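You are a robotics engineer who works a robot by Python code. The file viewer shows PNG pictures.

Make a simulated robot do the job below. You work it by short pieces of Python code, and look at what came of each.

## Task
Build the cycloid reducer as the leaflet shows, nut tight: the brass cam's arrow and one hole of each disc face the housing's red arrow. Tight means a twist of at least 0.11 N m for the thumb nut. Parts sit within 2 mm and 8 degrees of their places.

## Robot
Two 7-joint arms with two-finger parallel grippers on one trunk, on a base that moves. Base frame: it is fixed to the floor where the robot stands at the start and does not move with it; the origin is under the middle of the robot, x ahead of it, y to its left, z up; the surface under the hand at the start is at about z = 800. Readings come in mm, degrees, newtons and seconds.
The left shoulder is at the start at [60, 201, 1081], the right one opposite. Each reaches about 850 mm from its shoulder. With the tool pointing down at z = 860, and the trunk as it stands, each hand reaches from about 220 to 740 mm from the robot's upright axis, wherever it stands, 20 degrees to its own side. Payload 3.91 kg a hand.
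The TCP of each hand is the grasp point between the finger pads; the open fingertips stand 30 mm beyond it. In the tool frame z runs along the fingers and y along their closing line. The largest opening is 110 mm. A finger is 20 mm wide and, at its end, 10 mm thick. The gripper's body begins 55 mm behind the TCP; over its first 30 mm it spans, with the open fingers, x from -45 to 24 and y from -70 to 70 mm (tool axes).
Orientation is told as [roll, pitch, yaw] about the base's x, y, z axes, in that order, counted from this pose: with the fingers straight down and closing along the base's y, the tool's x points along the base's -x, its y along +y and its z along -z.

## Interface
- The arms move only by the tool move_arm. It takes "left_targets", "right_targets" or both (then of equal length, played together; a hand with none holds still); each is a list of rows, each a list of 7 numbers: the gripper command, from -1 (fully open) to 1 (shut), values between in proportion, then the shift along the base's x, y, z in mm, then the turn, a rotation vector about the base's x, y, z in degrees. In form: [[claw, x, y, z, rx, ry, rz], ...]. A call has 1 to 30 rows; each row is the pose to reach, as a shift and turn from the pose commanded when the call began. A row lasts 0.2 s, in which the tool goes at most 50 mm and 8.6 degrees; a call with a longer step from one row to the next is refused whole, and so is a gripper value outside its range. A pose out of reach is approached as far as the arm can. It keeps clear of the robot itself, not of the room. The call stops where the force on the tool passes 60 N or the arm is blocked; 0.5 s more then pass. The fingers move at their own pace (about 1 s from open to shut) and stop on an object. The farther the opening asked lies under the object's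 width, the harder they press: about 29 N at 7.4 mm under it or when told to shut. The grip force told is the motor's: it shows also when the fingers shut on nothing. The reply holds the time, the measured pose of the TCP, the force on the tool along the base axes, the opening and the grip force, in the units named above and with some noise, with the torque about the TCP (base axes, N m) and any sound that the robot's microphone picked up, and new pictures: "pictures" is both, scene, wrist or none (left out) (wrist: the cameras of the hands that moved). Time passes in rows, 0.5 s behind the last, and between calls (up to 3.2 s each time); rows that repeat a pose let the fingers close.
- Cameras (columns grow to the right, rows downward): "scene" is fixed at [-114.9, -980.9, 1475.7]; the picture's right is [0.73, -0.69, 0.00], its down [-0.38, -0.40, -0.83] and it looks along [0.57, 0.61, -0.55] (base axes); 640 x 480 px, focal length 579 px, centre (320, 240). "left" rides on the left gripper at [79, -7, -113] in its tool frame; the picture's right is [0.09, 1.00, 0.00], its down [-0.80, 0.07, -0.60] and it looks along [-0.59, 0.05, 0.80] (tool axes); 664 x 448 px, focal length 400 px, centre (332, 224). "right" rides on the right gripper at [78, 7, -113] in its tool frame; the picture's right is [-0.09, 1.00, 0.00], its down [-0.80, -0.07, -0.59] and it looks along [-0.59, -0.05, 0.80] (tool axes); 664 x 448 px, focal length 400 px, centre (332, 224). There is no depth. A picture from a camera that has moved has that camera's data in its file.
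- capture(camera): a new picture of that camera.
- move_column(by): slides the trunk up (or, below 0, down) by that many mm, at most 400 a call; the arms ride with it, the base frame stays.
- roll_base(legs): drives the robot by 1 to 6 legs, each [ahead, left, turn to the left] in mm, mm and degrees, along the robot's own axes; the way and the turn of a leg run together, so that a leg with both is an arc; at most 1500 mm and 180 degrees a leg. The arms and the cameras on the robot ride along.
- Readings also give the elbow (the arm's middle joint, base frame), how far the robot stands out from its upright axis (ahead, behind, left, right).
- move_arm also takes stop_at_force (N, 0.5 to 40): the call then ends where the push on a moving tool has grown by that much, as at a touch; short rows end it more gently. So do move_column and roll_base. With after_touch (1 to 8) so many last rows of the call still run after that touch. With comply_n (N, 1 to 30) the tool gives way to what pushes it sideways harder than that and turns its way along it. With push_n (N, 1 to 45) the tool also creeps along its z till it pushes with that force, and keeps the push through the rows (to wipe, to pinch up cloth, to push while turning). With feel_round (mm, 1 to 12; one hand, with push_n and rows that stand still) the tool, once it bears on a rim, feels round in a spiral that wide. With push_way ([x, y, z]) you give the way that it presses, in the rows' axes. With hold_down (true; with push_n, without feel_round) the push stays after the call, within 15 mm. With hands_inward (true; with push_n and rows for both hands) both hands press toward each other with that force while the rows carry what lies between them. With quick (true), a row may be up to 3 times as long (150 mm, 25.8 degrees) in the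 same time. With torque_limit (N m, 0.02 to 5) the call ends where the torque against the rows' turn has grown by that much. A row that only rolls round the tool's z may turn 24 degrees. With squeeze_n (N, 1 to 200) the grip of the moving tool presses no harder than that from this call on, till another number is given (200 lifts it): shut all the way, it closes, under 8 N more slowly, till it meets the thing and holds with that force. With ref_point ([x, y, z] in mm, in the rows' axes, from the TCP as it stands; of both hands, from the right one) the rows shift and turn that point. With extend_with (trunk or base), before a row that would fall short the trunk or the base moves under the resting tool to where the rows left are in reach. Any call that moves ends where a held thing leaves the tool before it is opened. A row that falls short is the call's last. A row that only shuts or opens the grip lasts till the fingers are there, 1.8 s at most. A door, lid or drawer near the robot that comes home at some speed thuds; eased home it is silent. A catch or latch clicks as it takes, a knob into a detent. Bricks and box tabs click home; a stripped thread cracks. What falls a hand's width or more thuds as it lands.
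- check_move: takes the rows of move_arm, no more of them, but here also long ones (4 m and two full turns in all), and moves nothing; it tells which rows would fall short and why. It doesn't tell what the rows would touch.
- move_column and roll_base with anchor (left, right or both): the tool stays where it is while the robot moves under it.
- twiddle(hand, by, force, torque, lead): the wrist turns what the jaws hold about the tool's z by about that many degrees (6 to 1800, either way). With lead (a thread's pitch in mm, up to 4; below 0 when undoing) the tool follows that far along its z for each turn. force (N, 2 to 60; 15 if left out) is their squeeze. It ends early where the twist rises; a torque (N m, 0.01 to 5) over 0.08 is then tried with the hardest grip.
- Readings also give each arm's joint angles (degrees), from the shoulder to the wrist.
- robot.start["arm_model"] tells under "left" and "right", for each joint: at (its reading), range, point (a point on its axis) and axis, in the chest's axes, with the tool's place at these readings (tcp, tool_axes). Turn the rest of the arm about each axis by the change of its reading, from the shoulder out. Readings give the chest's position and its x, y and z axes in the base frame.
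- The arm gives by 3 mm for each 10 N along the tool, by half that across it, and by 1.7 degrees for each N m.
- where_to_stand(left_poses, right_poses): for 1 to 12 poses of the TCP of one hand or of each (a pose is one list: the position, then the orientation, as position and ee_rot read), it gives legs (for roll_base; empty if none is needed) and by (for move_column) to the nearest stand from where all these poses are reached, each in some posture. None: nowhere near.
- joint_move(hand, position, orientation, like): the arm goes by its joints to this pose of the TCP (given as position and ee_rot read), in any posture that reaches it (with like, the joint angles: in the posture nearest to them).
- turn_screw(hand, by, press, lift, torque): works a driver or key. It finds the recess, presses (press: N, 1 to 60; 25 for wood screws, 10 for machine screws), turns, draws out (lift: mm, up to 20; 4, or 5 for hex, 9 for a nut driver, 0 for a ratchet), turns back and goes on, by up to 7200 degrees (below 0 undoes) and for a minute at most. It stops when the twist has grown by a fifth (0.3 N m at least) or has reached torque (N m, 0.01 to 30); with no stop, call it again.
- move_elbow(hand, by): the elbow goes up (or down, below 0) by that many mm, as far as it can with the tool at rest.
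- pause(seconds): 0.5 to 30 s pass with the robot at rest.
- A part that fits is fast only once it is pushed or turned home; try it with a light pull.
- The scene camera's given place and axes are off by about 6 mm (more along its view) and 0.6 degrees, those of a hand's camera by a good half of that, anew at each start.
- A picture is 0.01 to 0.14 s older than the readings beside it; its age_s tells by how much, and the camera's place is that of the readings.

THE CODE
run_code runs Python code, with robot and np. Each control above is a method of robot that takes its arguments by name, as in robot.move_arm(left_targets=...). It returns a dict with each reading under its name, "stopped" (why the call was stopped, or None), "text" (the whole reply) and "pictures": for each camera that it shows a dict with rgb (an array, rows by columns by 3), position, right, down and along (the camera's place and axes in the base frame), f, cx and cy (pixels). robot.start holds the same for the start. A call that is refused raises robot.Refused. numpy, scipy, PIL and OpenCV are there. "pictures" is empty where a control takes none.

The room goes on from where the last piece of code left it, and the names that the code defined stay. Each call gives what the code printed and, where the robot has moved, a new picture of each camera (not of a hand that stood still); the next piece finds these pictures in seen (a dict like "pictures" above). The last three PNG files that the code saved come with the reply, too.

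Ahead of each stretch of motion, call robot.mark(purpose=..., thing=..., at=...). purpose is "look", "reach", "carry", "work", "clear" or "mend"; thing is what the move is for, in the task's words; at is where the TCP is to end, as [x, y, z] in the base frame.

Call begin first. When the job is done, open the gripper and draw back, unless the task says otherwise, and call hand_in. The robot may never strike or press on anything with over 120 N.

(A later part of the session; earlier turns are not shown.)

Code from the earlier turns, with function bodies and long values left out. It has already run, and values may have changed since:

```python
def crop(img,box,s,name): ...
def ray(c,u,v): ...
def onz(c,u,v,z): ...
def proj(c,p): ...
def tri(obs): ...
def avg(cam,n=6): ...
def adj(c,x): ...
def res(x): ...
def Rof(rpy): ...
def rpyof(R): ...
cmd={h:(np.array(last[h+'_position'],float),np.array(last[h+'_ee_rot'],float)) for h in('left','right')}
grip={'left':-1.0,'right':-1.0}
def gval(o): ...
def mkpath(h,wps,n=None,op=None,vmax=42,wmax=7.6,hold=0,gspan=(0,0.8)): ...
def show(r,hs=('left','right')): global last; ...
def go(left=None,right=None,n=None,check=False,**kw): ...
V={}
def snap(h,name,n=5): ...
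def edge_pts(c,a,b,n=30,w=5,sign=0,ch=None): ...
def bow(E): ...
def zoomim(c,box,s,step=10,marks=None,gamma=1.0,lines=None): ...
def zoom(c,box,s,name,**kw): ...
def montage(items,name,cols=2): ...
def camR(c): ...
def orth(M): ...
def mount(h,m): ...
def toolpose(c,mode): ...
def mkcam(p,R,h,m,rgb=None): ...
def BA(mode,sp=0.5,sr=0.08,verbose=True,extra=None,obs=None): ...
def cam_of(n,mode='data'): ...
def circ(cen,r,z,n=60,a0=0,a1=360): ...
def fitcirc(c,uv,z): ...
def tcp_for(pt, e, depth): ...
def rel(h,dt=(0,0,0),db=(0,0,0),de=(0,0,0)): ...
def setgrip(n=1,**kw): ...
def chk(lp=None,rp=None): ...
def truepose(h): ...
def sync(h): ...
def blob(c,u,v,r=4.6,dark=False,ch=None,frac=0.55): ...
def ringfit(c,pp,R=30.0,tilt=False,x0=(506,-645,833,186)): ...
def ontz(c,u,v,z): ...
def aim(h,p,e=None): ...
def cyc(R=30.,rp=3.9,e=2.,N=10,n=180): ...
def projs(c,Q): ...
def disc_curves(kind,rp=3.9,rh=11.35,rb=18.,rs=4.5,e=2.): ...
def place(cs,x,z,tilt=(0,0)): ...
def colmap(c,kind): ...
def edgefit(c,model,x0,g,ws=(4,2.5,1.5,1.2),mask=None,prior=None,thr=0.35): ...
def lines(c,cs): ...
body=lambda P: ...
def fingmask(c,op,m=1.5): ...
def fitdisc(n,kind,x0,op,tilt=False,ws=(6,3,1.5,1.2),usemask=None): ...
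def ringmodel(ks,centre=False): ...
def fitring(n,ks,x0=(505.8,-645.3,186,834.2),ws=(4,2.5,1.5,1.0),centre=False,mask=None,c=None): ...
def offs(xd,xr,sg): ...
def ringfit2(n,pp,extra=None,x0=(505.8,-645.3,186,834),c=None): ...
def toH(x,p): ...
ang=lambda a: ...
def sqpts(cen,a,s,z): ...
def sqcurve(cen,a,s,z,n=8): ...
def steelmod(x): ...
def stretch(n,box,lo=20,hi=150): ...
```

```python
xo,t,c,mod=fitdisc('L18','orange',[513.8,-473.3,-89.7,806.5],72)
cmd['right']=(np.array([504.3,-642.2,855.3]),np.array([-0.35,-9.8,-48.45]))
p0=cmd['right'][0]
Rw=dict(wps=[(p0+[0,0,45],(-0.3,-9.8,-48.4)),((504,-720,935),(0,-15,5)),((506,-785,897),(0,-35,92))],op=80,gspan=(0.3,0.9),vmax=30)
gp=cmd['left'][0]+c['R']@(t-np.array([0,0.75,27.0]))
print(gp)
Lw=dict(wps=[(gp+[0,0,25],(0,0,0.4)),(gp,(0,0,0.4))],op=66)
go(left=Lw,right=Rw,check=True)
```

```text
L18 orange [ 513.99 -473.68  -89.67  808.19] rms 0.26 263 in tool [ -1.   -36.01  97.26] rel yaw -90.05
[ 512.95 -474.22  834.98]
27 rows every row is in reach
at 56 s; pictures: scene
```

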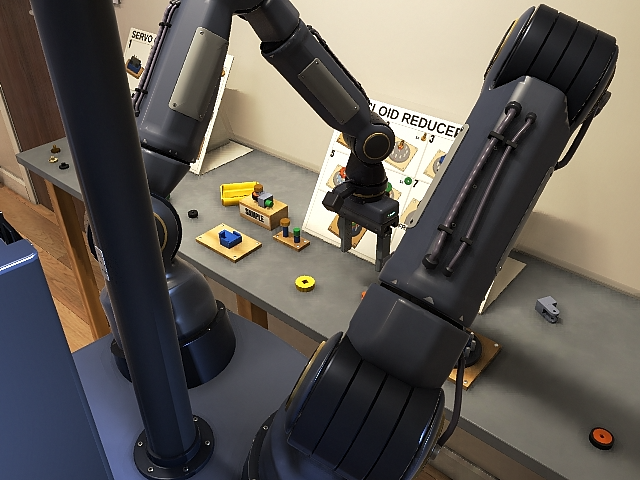

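```python
gp[2]=834.5
Lw=dict(wps=[(gp+[0,0,25],(0,0,0.4)),(gp,(0,0,0.4))],op=66)
robot.mark(purpose='clear',thing='steel cam',at=[506,-785,897])
r=setgrip(right=25)
rr=mkpath('right',**Rw); print(len(rr)); print(np.array(rr[:6]))
assert all(np.hypot(q[1],q[2])<1.5 and abs(q[6])<3 for q in rr if q[3]<38 and q[2]>-50)
robot.mark(purpose='reach',thing='orange disc (the right hand draws back)',at=list(gp))
r=go(left=Lw,right=Rw)
snap('left','L19');snap('right','R14')
xo,t,c,mod=fitdisc('L19','orange',xo,66)
zoom(c,(230,80,450,240),5,'b.png',lines=lines(c,mod(xo)))
print(r['right_elbow'])
```

```text
t 56.4 stopped: None
right [505.2, -642.5, 855.4] [-0.4, -9.8, -48.4] F [0.6, -0.1, 0.7] T [0.01, 0.02, 0.0] open 24.6 gf 0.1 q [-21.5, 50.5, 1.1, 108.4, -51.6, 37.8, 115.5]
right joints allow a turn about the tool's z of: [150.0, -300.0] | robot x, y, heading: [73.5, -576.0, -0.2] | chest position: [77.5, -573.2, 1082.1]
27
[[  0.55   0.     0.     5.88   0.    -0.     0.  ]
 [  0.55   0.     0.    24.07   0.01  -0.02   0.02]
 [  0.55   0.     0.    44.45   0.03  -0.04   0.06]
 [  0.55  -0.01  -2.05  52.34  -0.02  -0.13   1.33]
 [  0.55  -0.04  -8.13  59.17  -0.21  -0.37   5.05]
 [  0.55  -0.08 -17.24  65.    -0.48  -0.76  10.71]]
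t 61.4 stopped: stopped in row 24 (right hand): the arm was blocked (forearm on something outside); the commanded pose is now the measured one
left [513.2, -472.7, 846.7] [-0.6, 0.2, 0.5] F [0.3, -0.2, 0.4] T [0.0, -0.01, 0.05] open 66.5 gf 0.0 q [-20.2, 49.4, -9.9, 106.4, -22.4, 31.4, 33.8]
right [504.7, -774.7, 919.3] [0.2, -28.4, 69.9] F [0.1, 0.0, 0.3] T [0.0, 0.02, 0.02] open 78.6 gf 0.1 q [54.1, 39.4, 52.6, 115.6, -39.4, 35.7, -50.5]
left joints allow a turn about the tool's z of: [240.0, -210.0] | right joints allow a turn about the tool's z of: [310.0, -140.0] | the right forearm leant on something, up to 25 N | robot x, y, heading: [73.5, -575.8, -0.2] | chest position: [76.8, -572.5, 1082.5] | stops so far: 1 | stopped in row 24 (right hand): the arm was blocked (forearm on something outside); the commanded pose is now the measured one
left err [0. 0. 0.] [0. 0. 0.]
right err [0. 0. 0.] [0. 0. 0.]
L19 cam in tool [  78.25   -7.21 -113.96]
R14 cam in tool [  78.26    6.71 -111.98]
L19 orange [ 514.12 -473.33  -89.75  806.92] rms 0.25 279 in tool [-0.8   0.28 40.68] rel yaw -90.2
[259.5, -1026.8, 1268.9]
at 61 s; pictures: scene, right, left, b.png
```

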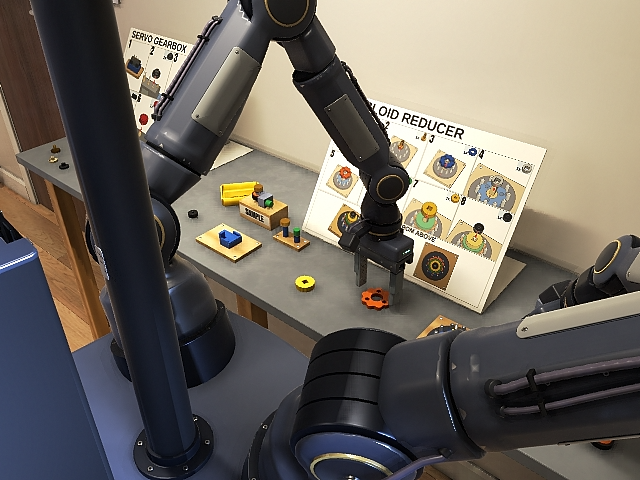

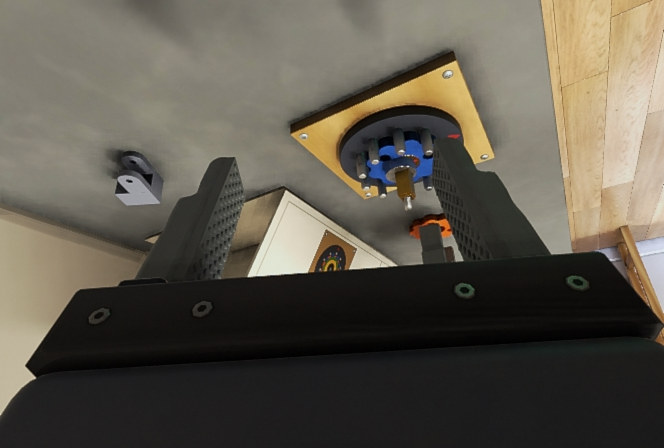

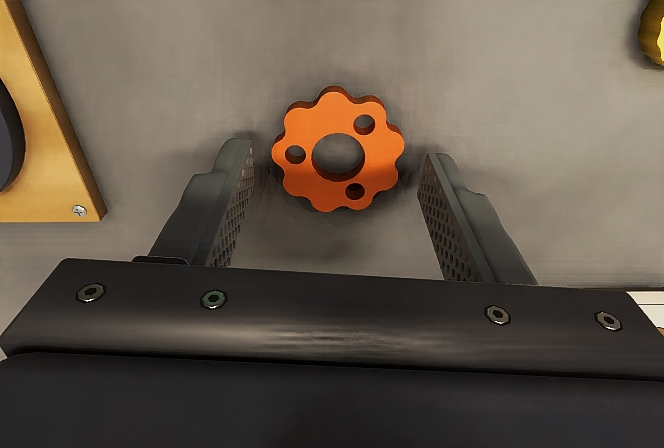

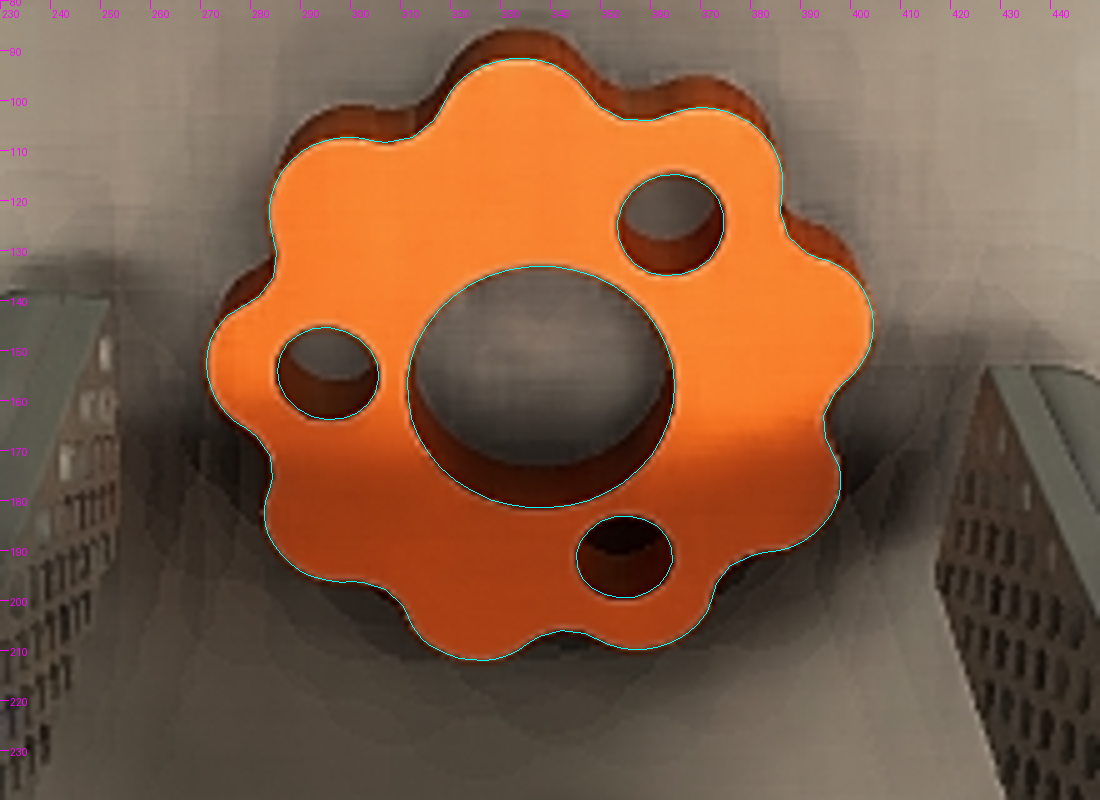

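```python
robot.mark(purpose='mend',thing='right elbow, away from the wall',at=[505,-775,919])
r=robot.move_elbow(hand='right',by=70)
show(r); print(r['right_elbow'],r['stands out'])
snap('right','R15')
zoom(V['R15'],(330,90,470,230),8,'a.png',gamma=.7)
```

```text
t 62.8 stopped: None
left [513.6, -474.3, 848.0] [-0.5, 0.2, 0.5] F [0.1, -0.2, 0.0] T [-0.01, -0.01, 0.03] open 66.5 gf 0.1 q [-20.2, 49.3, -9.9, 106.3, -22.3, 31.5, 33.8]
right [505.3, -774.8, 919.4] [0.3, -28.5, 69.6] F [-0.7, 0.0, 0.2] T [-0.03, -0.01, 0.02] open 78.6 gf 0.1 q [27.7, 28.8, 17.6, 115.6, 0.9, 29.1, -84.8]
the right forearm leant on something, up to 13 N | robot x, y, heading: [73.4, -576.0, -0.2] | chest position: [77.8, -574.2, 1081.9] | stops so far: 1
[280.2, -951.0, 1335.3] [496.0, 287.0, 291.0, 447.0]
R15 cam in tool [  79.16    7.22 -112.01]
at 63 s; pictures: scene, a.png
```

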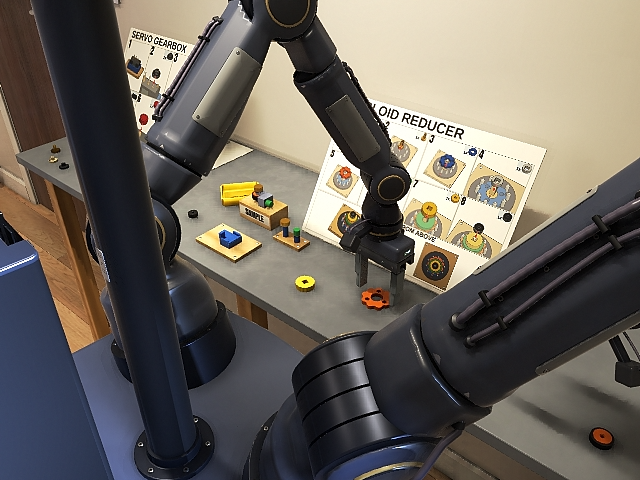

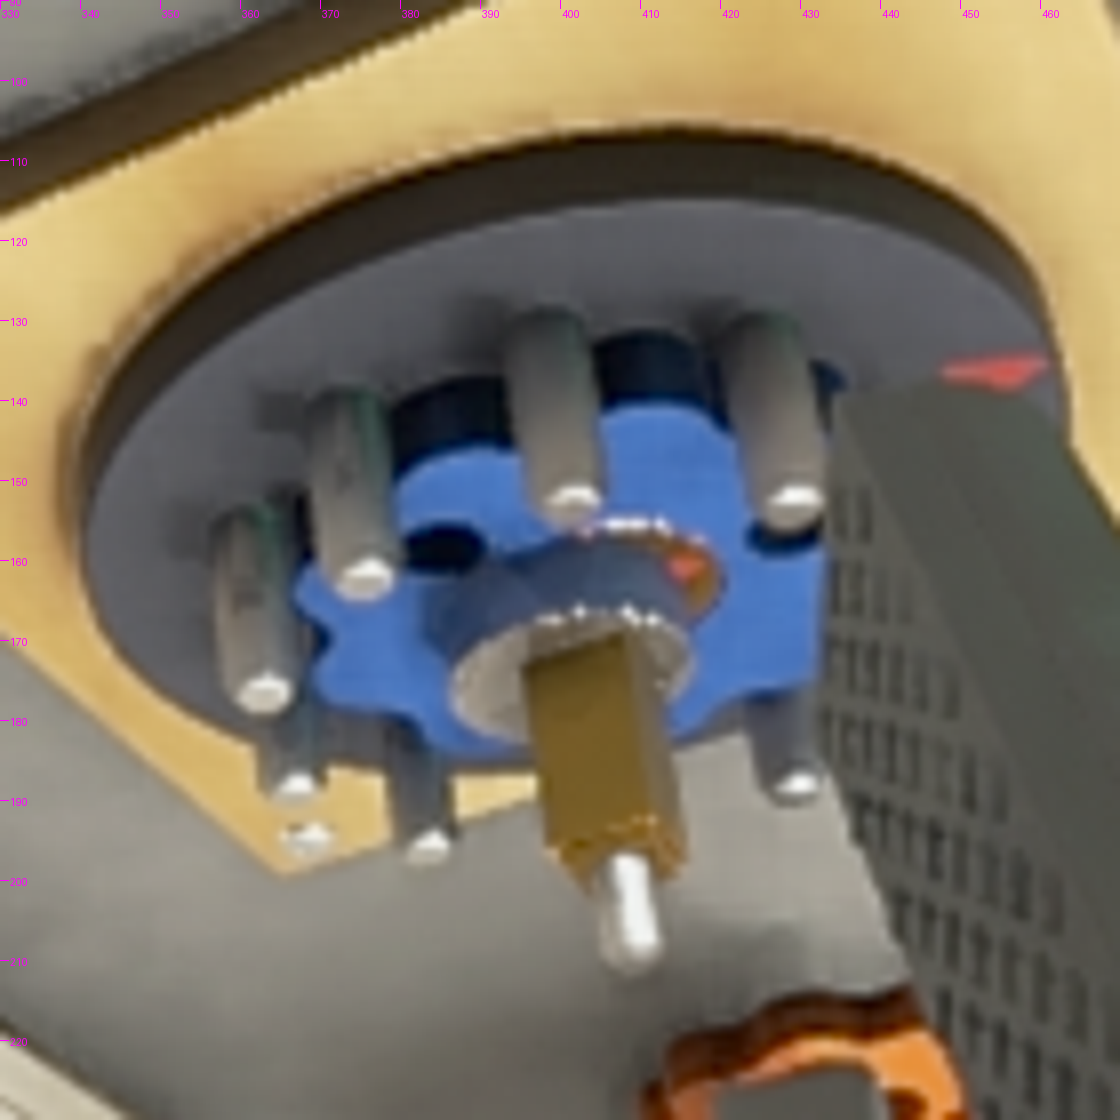

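```python
cmd['right']=truepose('right'); grip['right']=gval(79)
snap('left','L20')
xo,t,c,mod=fitdisc('L20','orange',xo,66)
cmd['left']=(c['p'].copy(),rpyof(c['R'])); grip['left']=gval(66)
e=np.array([0,0,xo[2]+90]); gp=xo[[0,1,3]]-Rof(e)@np.array([0,0.75,26.9]); print(gp,e)
robot.mark(purpose='reach',thing='orange disc',at=list(gp))
r=go(left=dict(wps=[(gp,e)],vmax=6))
snap('left','L21')
xo,t,c,mod=fitdisc('L21','orange',xo,66,tilt=True)
xo,t,c,mod=fitdisc('L21','orange',xo,66)
```

```text
L20 cam in tool [  78.05   -7.21 -112.67]
L20 orange [ 514.76 -473.5   -89.75  806.89] rms 0.23 279 in tool [-0.59  1.6  40.84] rel yaw -90.19
[ 514.76 -474.25  833.79] [0.   0.   0.25]
t 64.5 stopped: None
left [513.7, -472.8, 833.5] [-0.2, -0.1, 0.7] F [-0.3, 0.6, -0.1] T [0.0, 0.01, 0.0] open 66.5 gf 0.0 q [-20.3, 51.4, -10.8, 106.3, -22.9, 29.3, 34.4]
left joints allow a turn about the tool's z of: [240.0, -210.0] | robot x, y, heading: [73.4, -576.0, -0.2] | chest position: [77.8, -574.6, 1082.0] | stops so far: 1
left err [-1.06  1.45 -0.29] [-0.2  -0.1   0.45]
L21 cam in tool [  77.7    -7.64 -113.41]
L21 orange [ 515.4  -472.94  -89.77  806.8    -0.14    0.08] rms 0.27 278 in tool [-0.8   0.75 27.07] rel yaw -90.21
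L21 orange [ 515.43 -472.94  -89.74  806.73] rms 0.27 278 in tool [-0.83  0.75 27.14] rel yaw -90.18
at 65 s; pictures: scene, left
```

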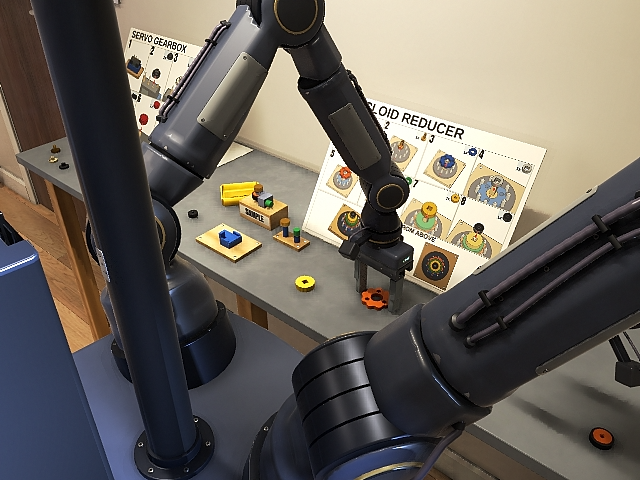

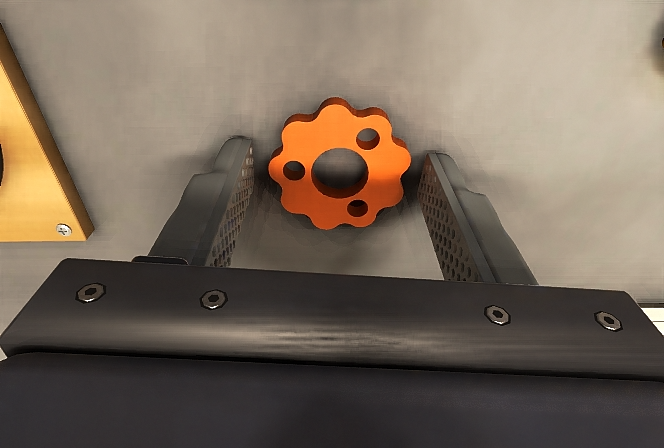

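```python
r=robot.move_arm(left_targets=[[grip['left'],0.7,0,-0.1,0,0,0],[1,0.7,0,-0.1,0,0,0]]); grip['left']=1.0
cmd['left']=(cmd['left'][0]+[0.7,0,-0.1],cmd['left'][1]); show(r,('left',))
snap('left','L22')
xo,t,c,mod=fitdisc('L22','orange',xo,54,tilt=True,ws=(3,1.5,1.2))
```

```text
t 65.9 stopped: None
left [514.6, -471.7, 834.3] [-0.1, 0.1, 0.5] F [0.4, -1.4, 1.3] T [0.0, -0.02, -0.02] open 53.7 gf 28.8 q [-20.2, 51.5, -10.7, 105.9, -22.9, 29.7, 34.2]
left joints allow a turn about the tool's z of: [240.0, -210.0] | robot x, y, heading: [73.4, -576.0, -0.2] | chest position: [77.7, -574.6, 1082.0] | stops so far: 1
L22 cam in tool [  78.77   -8.81 -112.35]
L22 orange [ 514.04 -472.78  -89.71  806.81   -0.22    0.14] rms 0.28 245 in tool [ 0.56  0.81 26.96] rel yaw -90.17
at 66 s; pictures: scene, left
```

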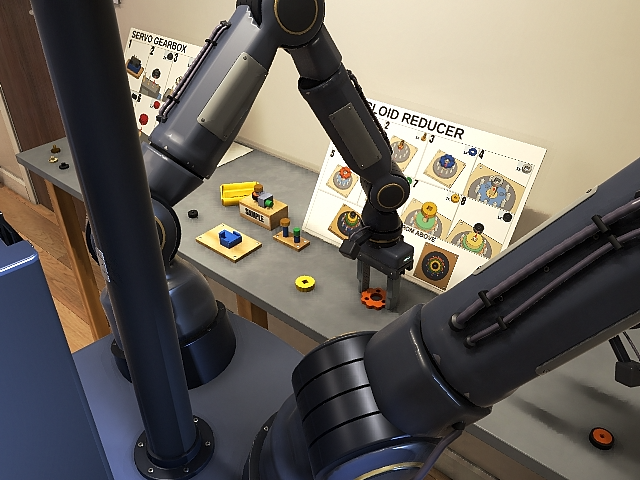

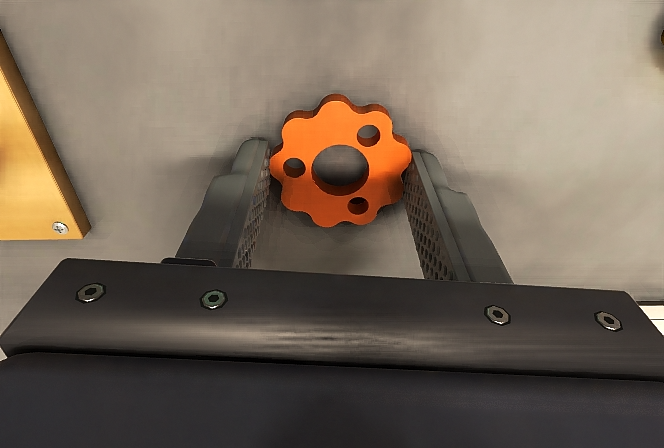

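```python
tO=t.copy(); eO=np.array([0,0,36.2])
pL=np.array([507.8,-645.1,877])-Rof(eO)@tO; print(pL)
robot.mark(purpose='carry',thing='orange disc onto the steel cam',at=[pL[0],pL[1],865])
Lw=dict(wps=[((514.5,-480,872),(0,0,3)),((511,-570,911),(0,0,22)),(pL,eO)],vmax=28)
r=go(left=Lw)
snap('left','L23');snap('right','R16')
c=cam_of('L23'); p=c['p']+c['R']@tO
xo,t,c,mod=fitdisc('L23','orange',[p[0],p[1],186,p[2]],54,tilt=True,ws=(3,1.5,1.2))
zoom(c,(220,10,460,240),5,'b.png',lines=lines(c,mod(xo)),gamma=.7)
zoom(V['R16'],(330,90,480,270),6,'a.png',gamma=.7)
```

```text
[ 508.73 -645.42  903.96]
t 68.6 stopped: None
left [507.3, -644.4, 904.9] [0.2, 0.2, 36.2] F [-0.5, -0.4, -0.4] T [0.0, 0.02, 0.02] open 53.7 gf 29.1 q [-45.3, 56.5, -14.3, 89.9, -5.7, 46.7, 76.6]
left joints allow a turn about the tool's z of: [290.0, -140.0] | robot x, y, heading: [73.4, -576.0, -0.2] | chest position: [77.5, -574.0, 1079.8] | stops so far: 1
left err [-1.43  1.02  0.94] [0.2 0.2 0. ]
L23 cam in tool [  77.75   -7.43 -113.76]
R16 cam in tool [  79.65    4.88 -111.25]
L23 orange [ 507.59 -644.11  185.83  878.62   -0.21    0.17] rms 0.31 200 in tool [ 0.48  0.83 27.09] rel yaw 149.77
at 69 s; pictures: scene, left, b.png, a.png
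```

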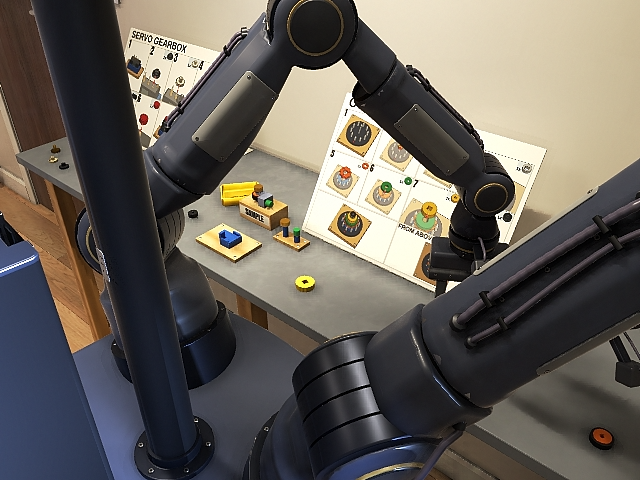

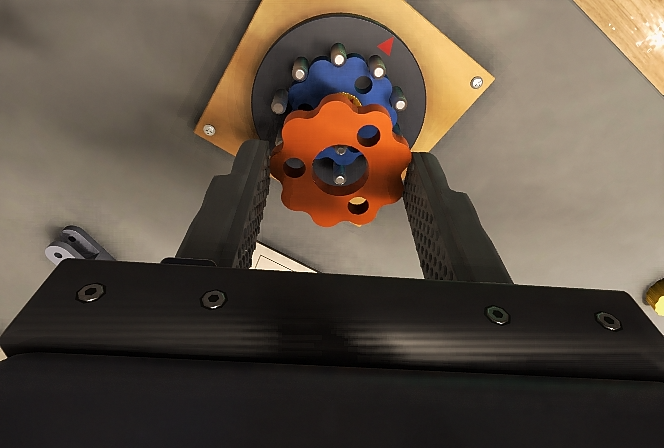

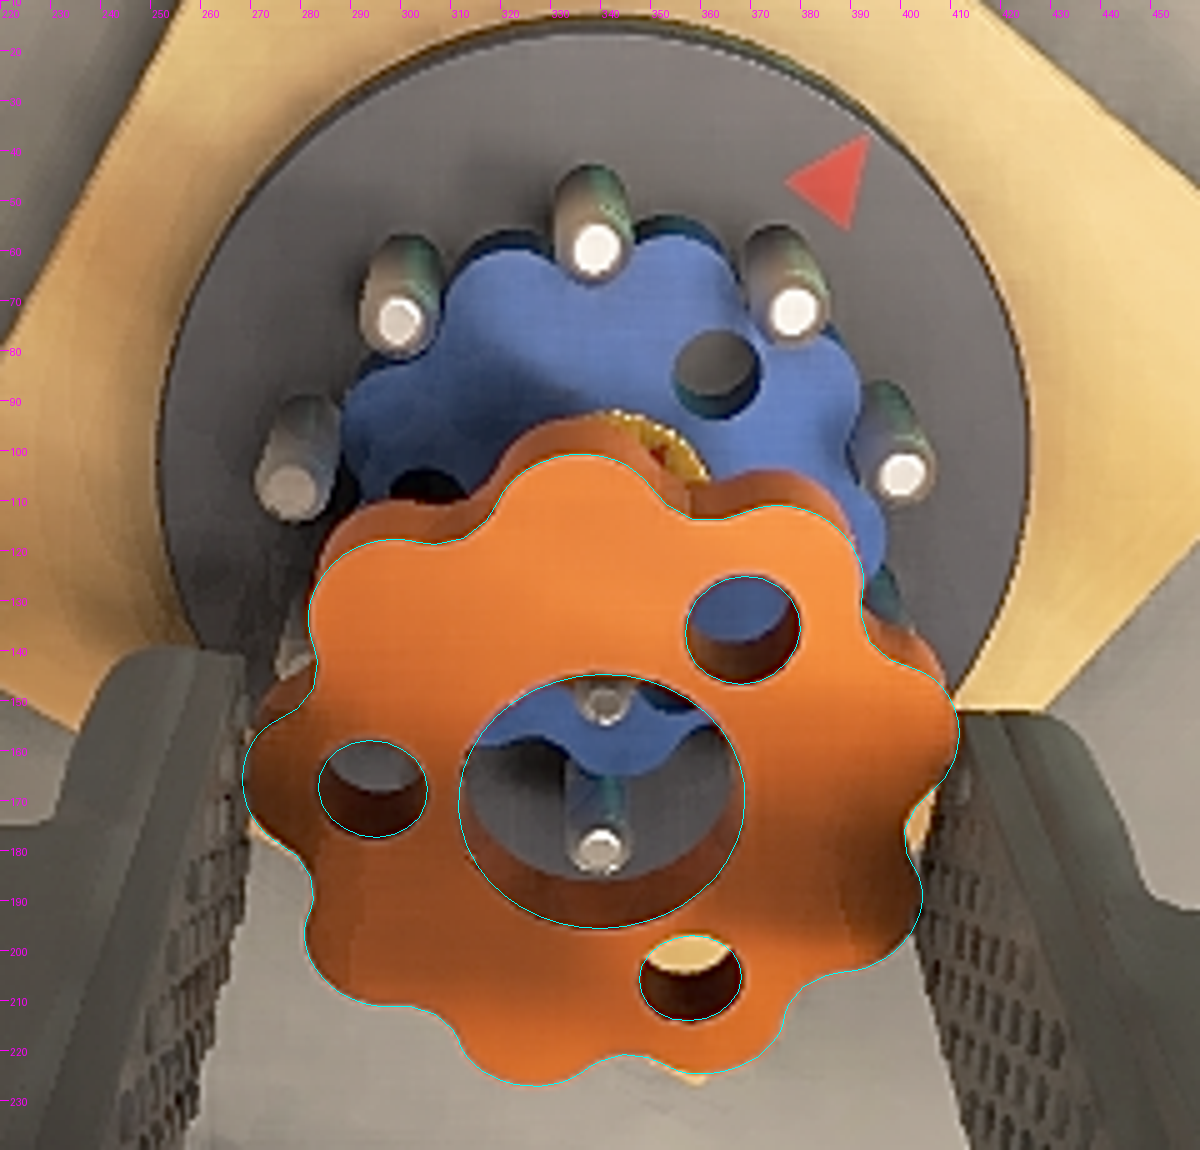

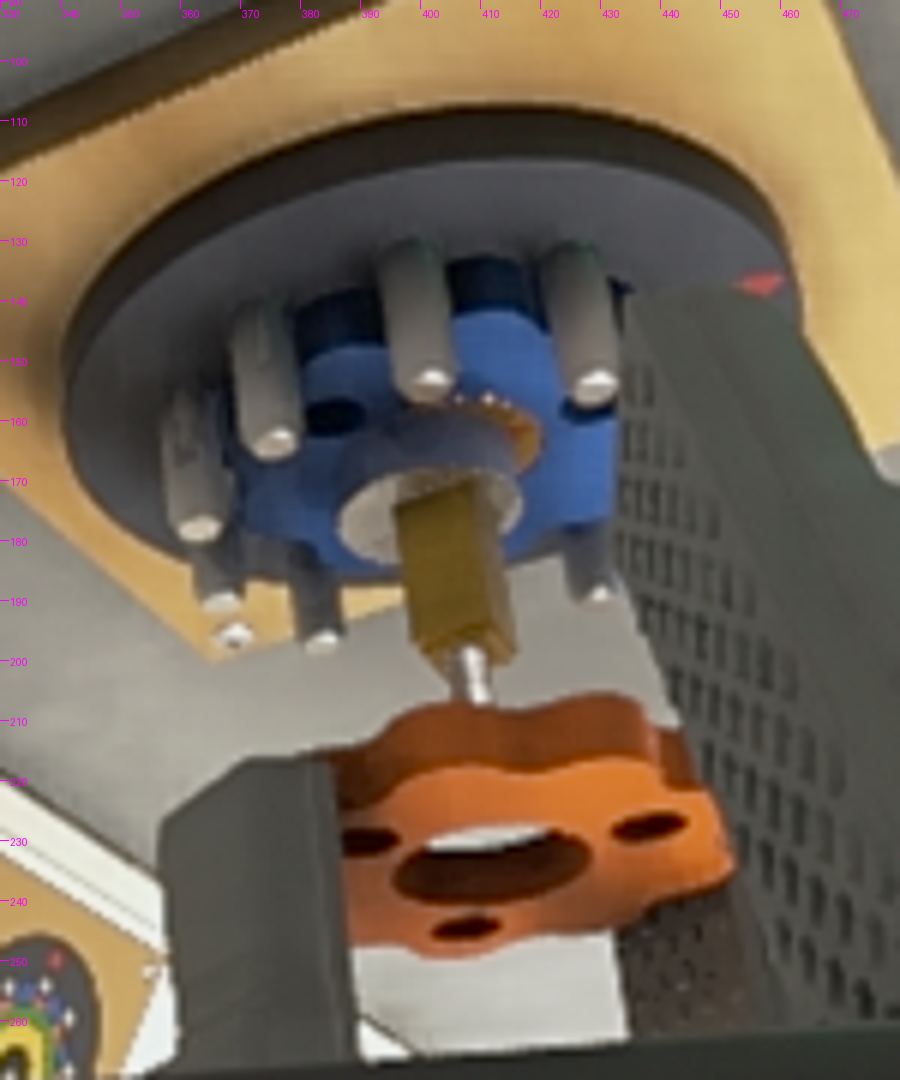

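```python
pp={0:(378.3,72.2),1:(400.2,104.8),-1:(339.3,59.8),-2:(299.7,74.2),4:(339.8,179.8)}
xr=ringfit2('L23',pp); offs(xo,xr,-1)
xr2=ringfit2('L23',pp,[((0,0,27.3),(341,150.2))]); d=offs(xo,xr2,-1)
xr3,_=fitring('L23',[0,1,-1,-2,4],x0=xr); offs(xo,xr3,-1)
xb,_,_,_=fitdisc('L23','blue',[xr[0]-2,xr[1]-.2,186,824],54,ws=(3,1.5,1.2),usemask=lambda P:P[:,1]<100); offs(xb,xr,1)
```

```text
L23 ring [ 506.48 -644.45  185.89  834.29] res [ 0.3  0.2  0.1  0.2 -0.4 -0.  -0.1 -0.1  0.2 -0.3] in tool [ 1.47  1.14 71.42]
need shift [ 0.87 -0.13] turn 0.06 disc top over pin tops 44.33
L23 ring [ 506.44 -644.44  185.93  834.42] res [ 0.3  0.2  0.2  0.2 -0.4 -0.  -0.1 -0.1  0.3 -0.2 -0.2 -0.2] in tool [ 1.49  1.16 71.29]
need shift [ 0.84 -0.12] turn 0.1 disc top over pin tops 44.2
L23 ring [ 506.41 -644.31  185.94  834.18    1.98    1.6 ] rms 0.23 91 in tool [ 1.44  1.28 71.53]
need shift [0.81 0.  ] turn 0.11 disc top over pin tops 44.43
L23 blue [ 504.83 -644.35  185.69  824.02] rms 0.29 90 in tool [ 2.72  2.17 81.69] rel yaw 149.64
need shift [-0.34 -0.3 ] turn 0.2 disc top over pin tops -10.27
at 69 s; pictures: none, as the robot has not moved
```

```python
r=go(left=dict(wps=[rel('left',db=(0.83,-0.08,-20),de=(0,0,0.1)),rel('left',db=(0.83,-0.08,-39.6),de=(0,0,0.1))],vmax=5,hold=1),stop_at_force=4)
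snap('left','L24');snap('right','R17')
c=cam_of('L24'); p=c['p']+c['R']@tO
xo,t,c,mod=fitdisc('L24','orange',[p[0],p[1],186,p[2]],54,tilt=True,ws=(3,1.5,1.2))
zoom(c,(220,30,460,250),5,'b.png',gamma=.7)
zoom(V['R17'],(330,90,480,230),7,'a.png',gamma=.7)
```

```text
t 71.2 stopped: stopped in row 10 (left hand): the force on the tool changed by as much as was asked; the commanded pose now lies on the row's line, as far along as the tool got
left [508.5, -644.7, 865.9] [0.2, 0.2, 36.2] F [0.3, 0.5, 0.5] T [0.03, 0.01, 0.0] open 53.7 gf 29.2 q [-43.9, 61.1, -14.2, 89.9, -5.5, 41.9, 76.3]
left joints allow a turn about the tool's z of: [290.0, -140.0] | robot x, y, heading: [73.4, -576.0, -0.2] | chest position: [77.5, -574.0, 1079.8] | stops so far: 1 | stopped in row 10 (left hand): the force on the tool changed by as much as was asked; the commanded pose now lies on the row's line, as far along as the tool got
left err [0. 0. 0.] [0. 0. 0.]
L24 cam in tool [  78.06   -6.83 -114.55]
R17 cam in tool [  79.65    4.88 -111.25]
L24 orange [ 508.   -644.08  185.91  840.61   -0.39    0.58] rms 0.26 222 in tool [ 0.57  0.64 26.88] rel yaw 149.81
at 71 s; pictures: scene, left, b.png, a.png
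```

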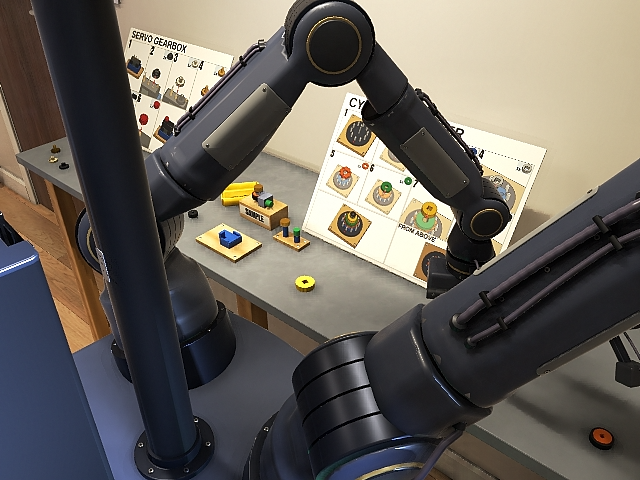

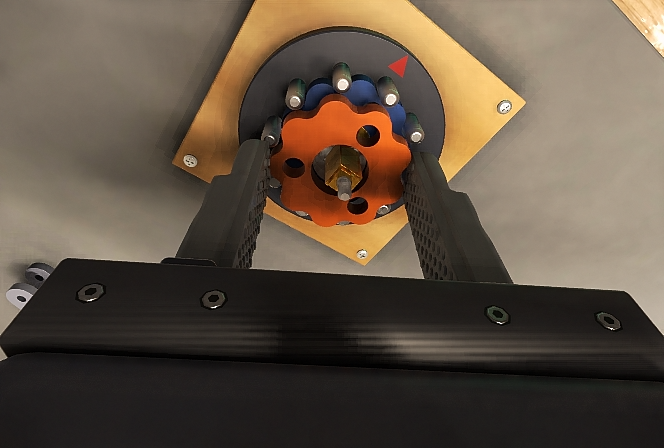

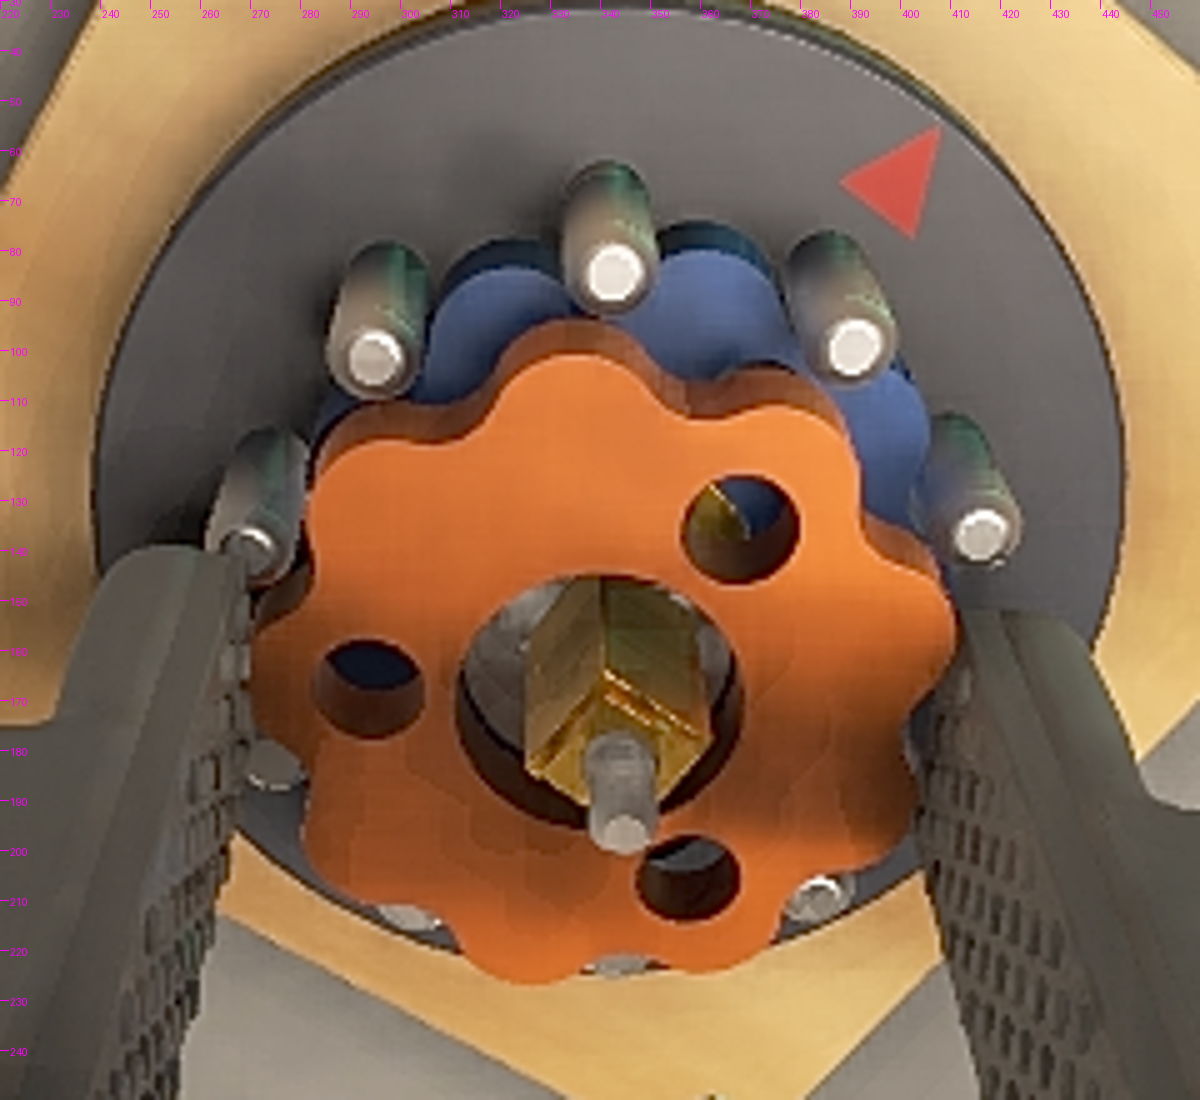

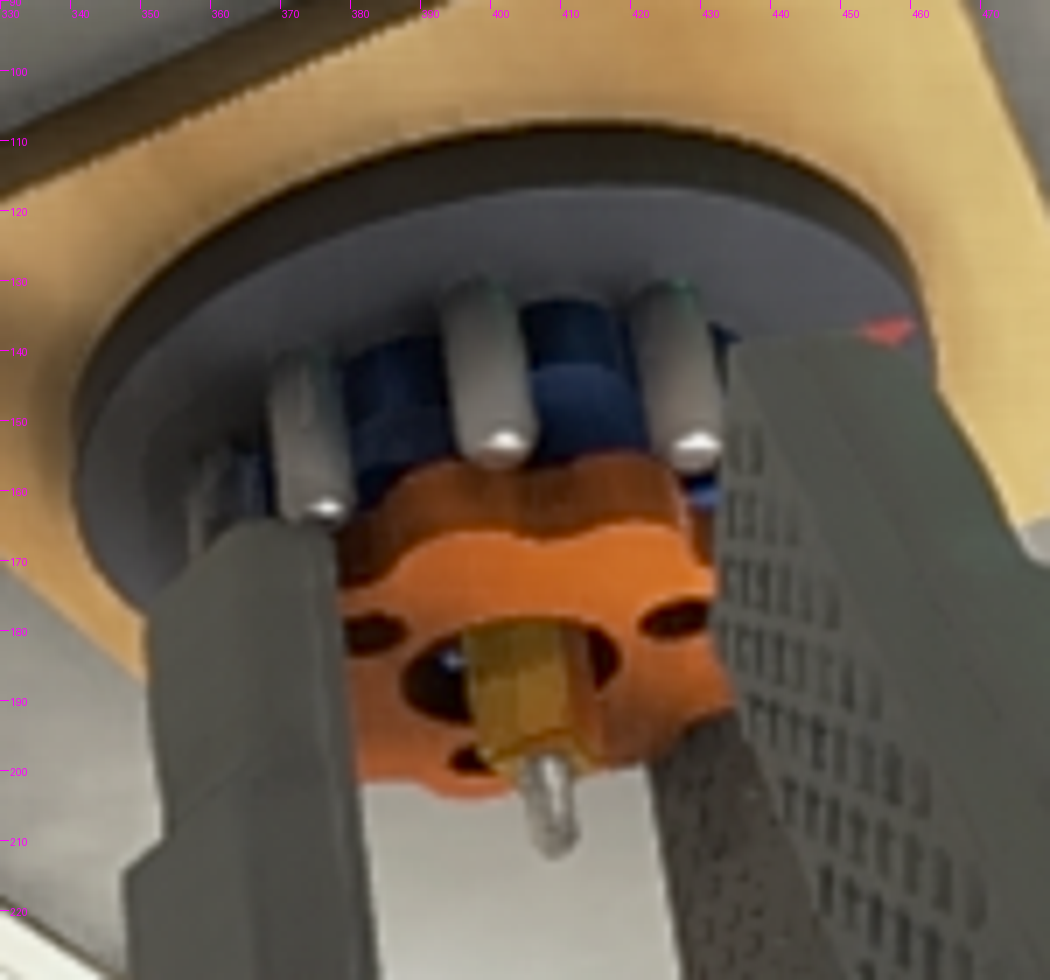

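```python
pp={0:(391,99),1:(416.2,136.8),-1:(342.8,84.3),-2:(294.8,101.2)}
xr=ringfit2('L24',pp); offs(xo,xr,-1)
xr2=ringfit2('L24',{**pp,3:(383.5,209)},[((0,0,27.3),(344.7,196.3))]); d=offs(xo,xr2,-1)
xr3,_=fitring('L24',[0,1,-1,-2],x0=xr); offs(xo,xr3,-1)
# right camera: tie it to the ring, then fit the disc
cr=cam_of('R17')
ppR={-1:(429.7,153.6),-2:(402.3,153.2),-3:(376.4,162.8)}
xR=ringfit2('R17',ppR,[((0,0,27.3),(409,210.3))]); 
xoR,_,_,modR=fitdisc('R17','orange',[xR[0]+2,xR[1],186,xR[3]+5],80,ws=(4,2,1.2),usemask=lambda P:(P[:,0]>380)&(P[:,0]<430)&(P[:,1]>161)&(P[:,1]<196)); offs(xoR,xR,-1)
zoom(cr,(330,90,480,230),7,'a.png',gamma=.7,lines=lines(cr,modR(xoR))+lines(cr,ringmodel(range(10),True)(np.r_[xR,2,1.4])))
```

```text
L24 ring [ 505.63 -644.31  185.95  834.5 ] res [-0.1  0.1  0.1 -0.  -0.  -0.   0.  -0.1] in tool [ 2.6   1.83 33.  ]
need shift [-0.38 -0.02] turn 0.04 disc top over pin tops 6.11
L24 ring [ 505.59 -644.41  185.93  834.81] res [-0.1  0.1  0.2  0.1 -0.2 -0.  -0.2 -0.1 -0.1  0.2  0.4 -0.3] in tool [ 2.69  1.76 32.7 ]
need shift [-0.42 -0.12] turn 0.02 disc top over pin tops 5.81
L24 ring [ 505.74 -644.07  186.04  834.27    1.97    1.6 ] rms 0.26 79 in tool [ 2.36  1.95 33.23]
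need shift [-0.27  0.22] turn 0.13 disc top over pin tops 6.34
R17 ring [ 506.43 -644.12  184.85  831.34] res [-0.2  0.3 -0.   0.1 -0.  -0.5  0.3  0.1] in tool [-68.03  45.37 135.15]
R17 orange [ 508.19 -644.46  186.16  838.82] rms 0.41 102 in tool [-71.85  43.62 128.69] rel yaw 116.64
need shift [0.23 0.52] turn -1.31 disc top over pin tops 7.49
at 71 s; pictures: a.png
```

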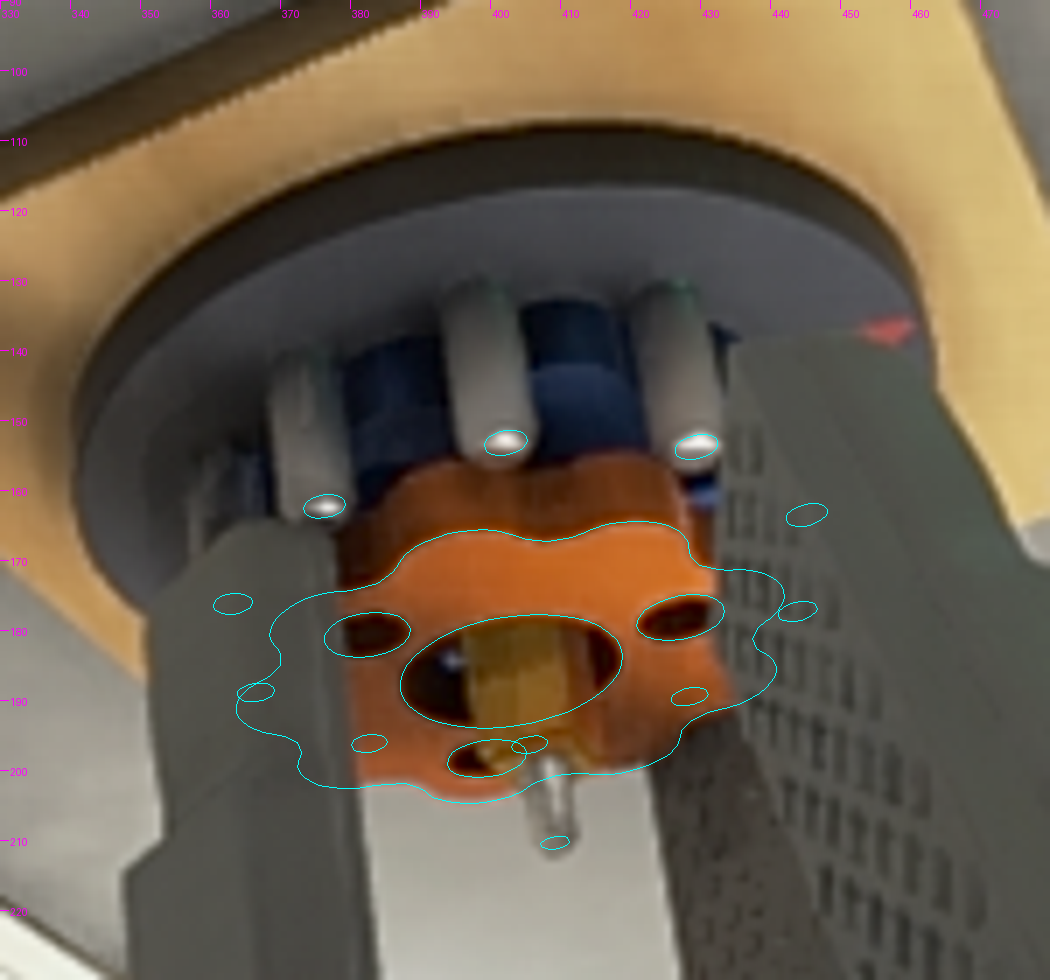

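```python
r=go(left=dict(wps=[rel('left',db=(-0.35,0,-0.2)),rel('left',db=(-0.35,0,-3.5))],vmax=0.8,hold=1),stop_at_force=5)
snap('left','L25');snap('right','R18')
c=cam_of('L25'); p=c['p']+c['R']@tO
xo,t,c,mod=fitdisc('L25','orange',[p[0],p[1],186,p[2]],54,tilt=True,ws=(3,1.5,1.2))
xr3,rm=fitring('L25',[0,1,-1,-2],x0=xr); offs(xo,xr3,-1)
zoom(c,(220,30,460,250),5,'b.png',gamma=.7,lines=lines(c,rm(xr3)))
zoom(V['R18'],(330,90,480,230),7,'a.png',gamma=.7)
```

```text
t 73.2 stopped: stopped in row 8 (left hand): the force on the tool changed by as much as was asked; the commanded pose now lies on the row's line, as far along as the tool got
left [507.6, -643.5, 864.7] [0.2, 0.2, 36.2] F [-0.5, 1.7, -0.4] T [0.03, 0.02, 0.01] open 53.7 gf 29.3 q [-43.9, 61.3, -14.2, 89.8, -5.5, 41.8, 76.4]
left joints allow a turn about the tool's z of: [290.0, -140.0] | robot x, y, heading: [73.5, -576.0, -0.2] | chest position: [77.5, -574.0, 1079.7] | stops so far: 1 | stopped in row 8 (left hand): the force on the tool changed by as much as was asked; the commanded pose now lies on the row's line, as far along as the tool got
left err [0. 0. 0.] [0. 0. 0.]
L25 cam in tool [  79.11   -7.42 -114.05]
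R18 cam in tool [  79.62    4.79 -111.24]
L25 orange [ 506.68 -644.02  185.96  839.01   -0.46    0.57] rms 0.28 221 in tool [ 0.6   0.64 26.82] rel yaw 149.84
L25 ring [ 504.39 -644.01  186.04  834.27    1.95    1.6 ] rms 0.26 79 in tool [ 2.44  1.98 31.57]
need shift [-0.31  0.21] turn 0.08 disc top over pin tops 4.74
at 73 s; pictures: scene, b.png, a.png
```

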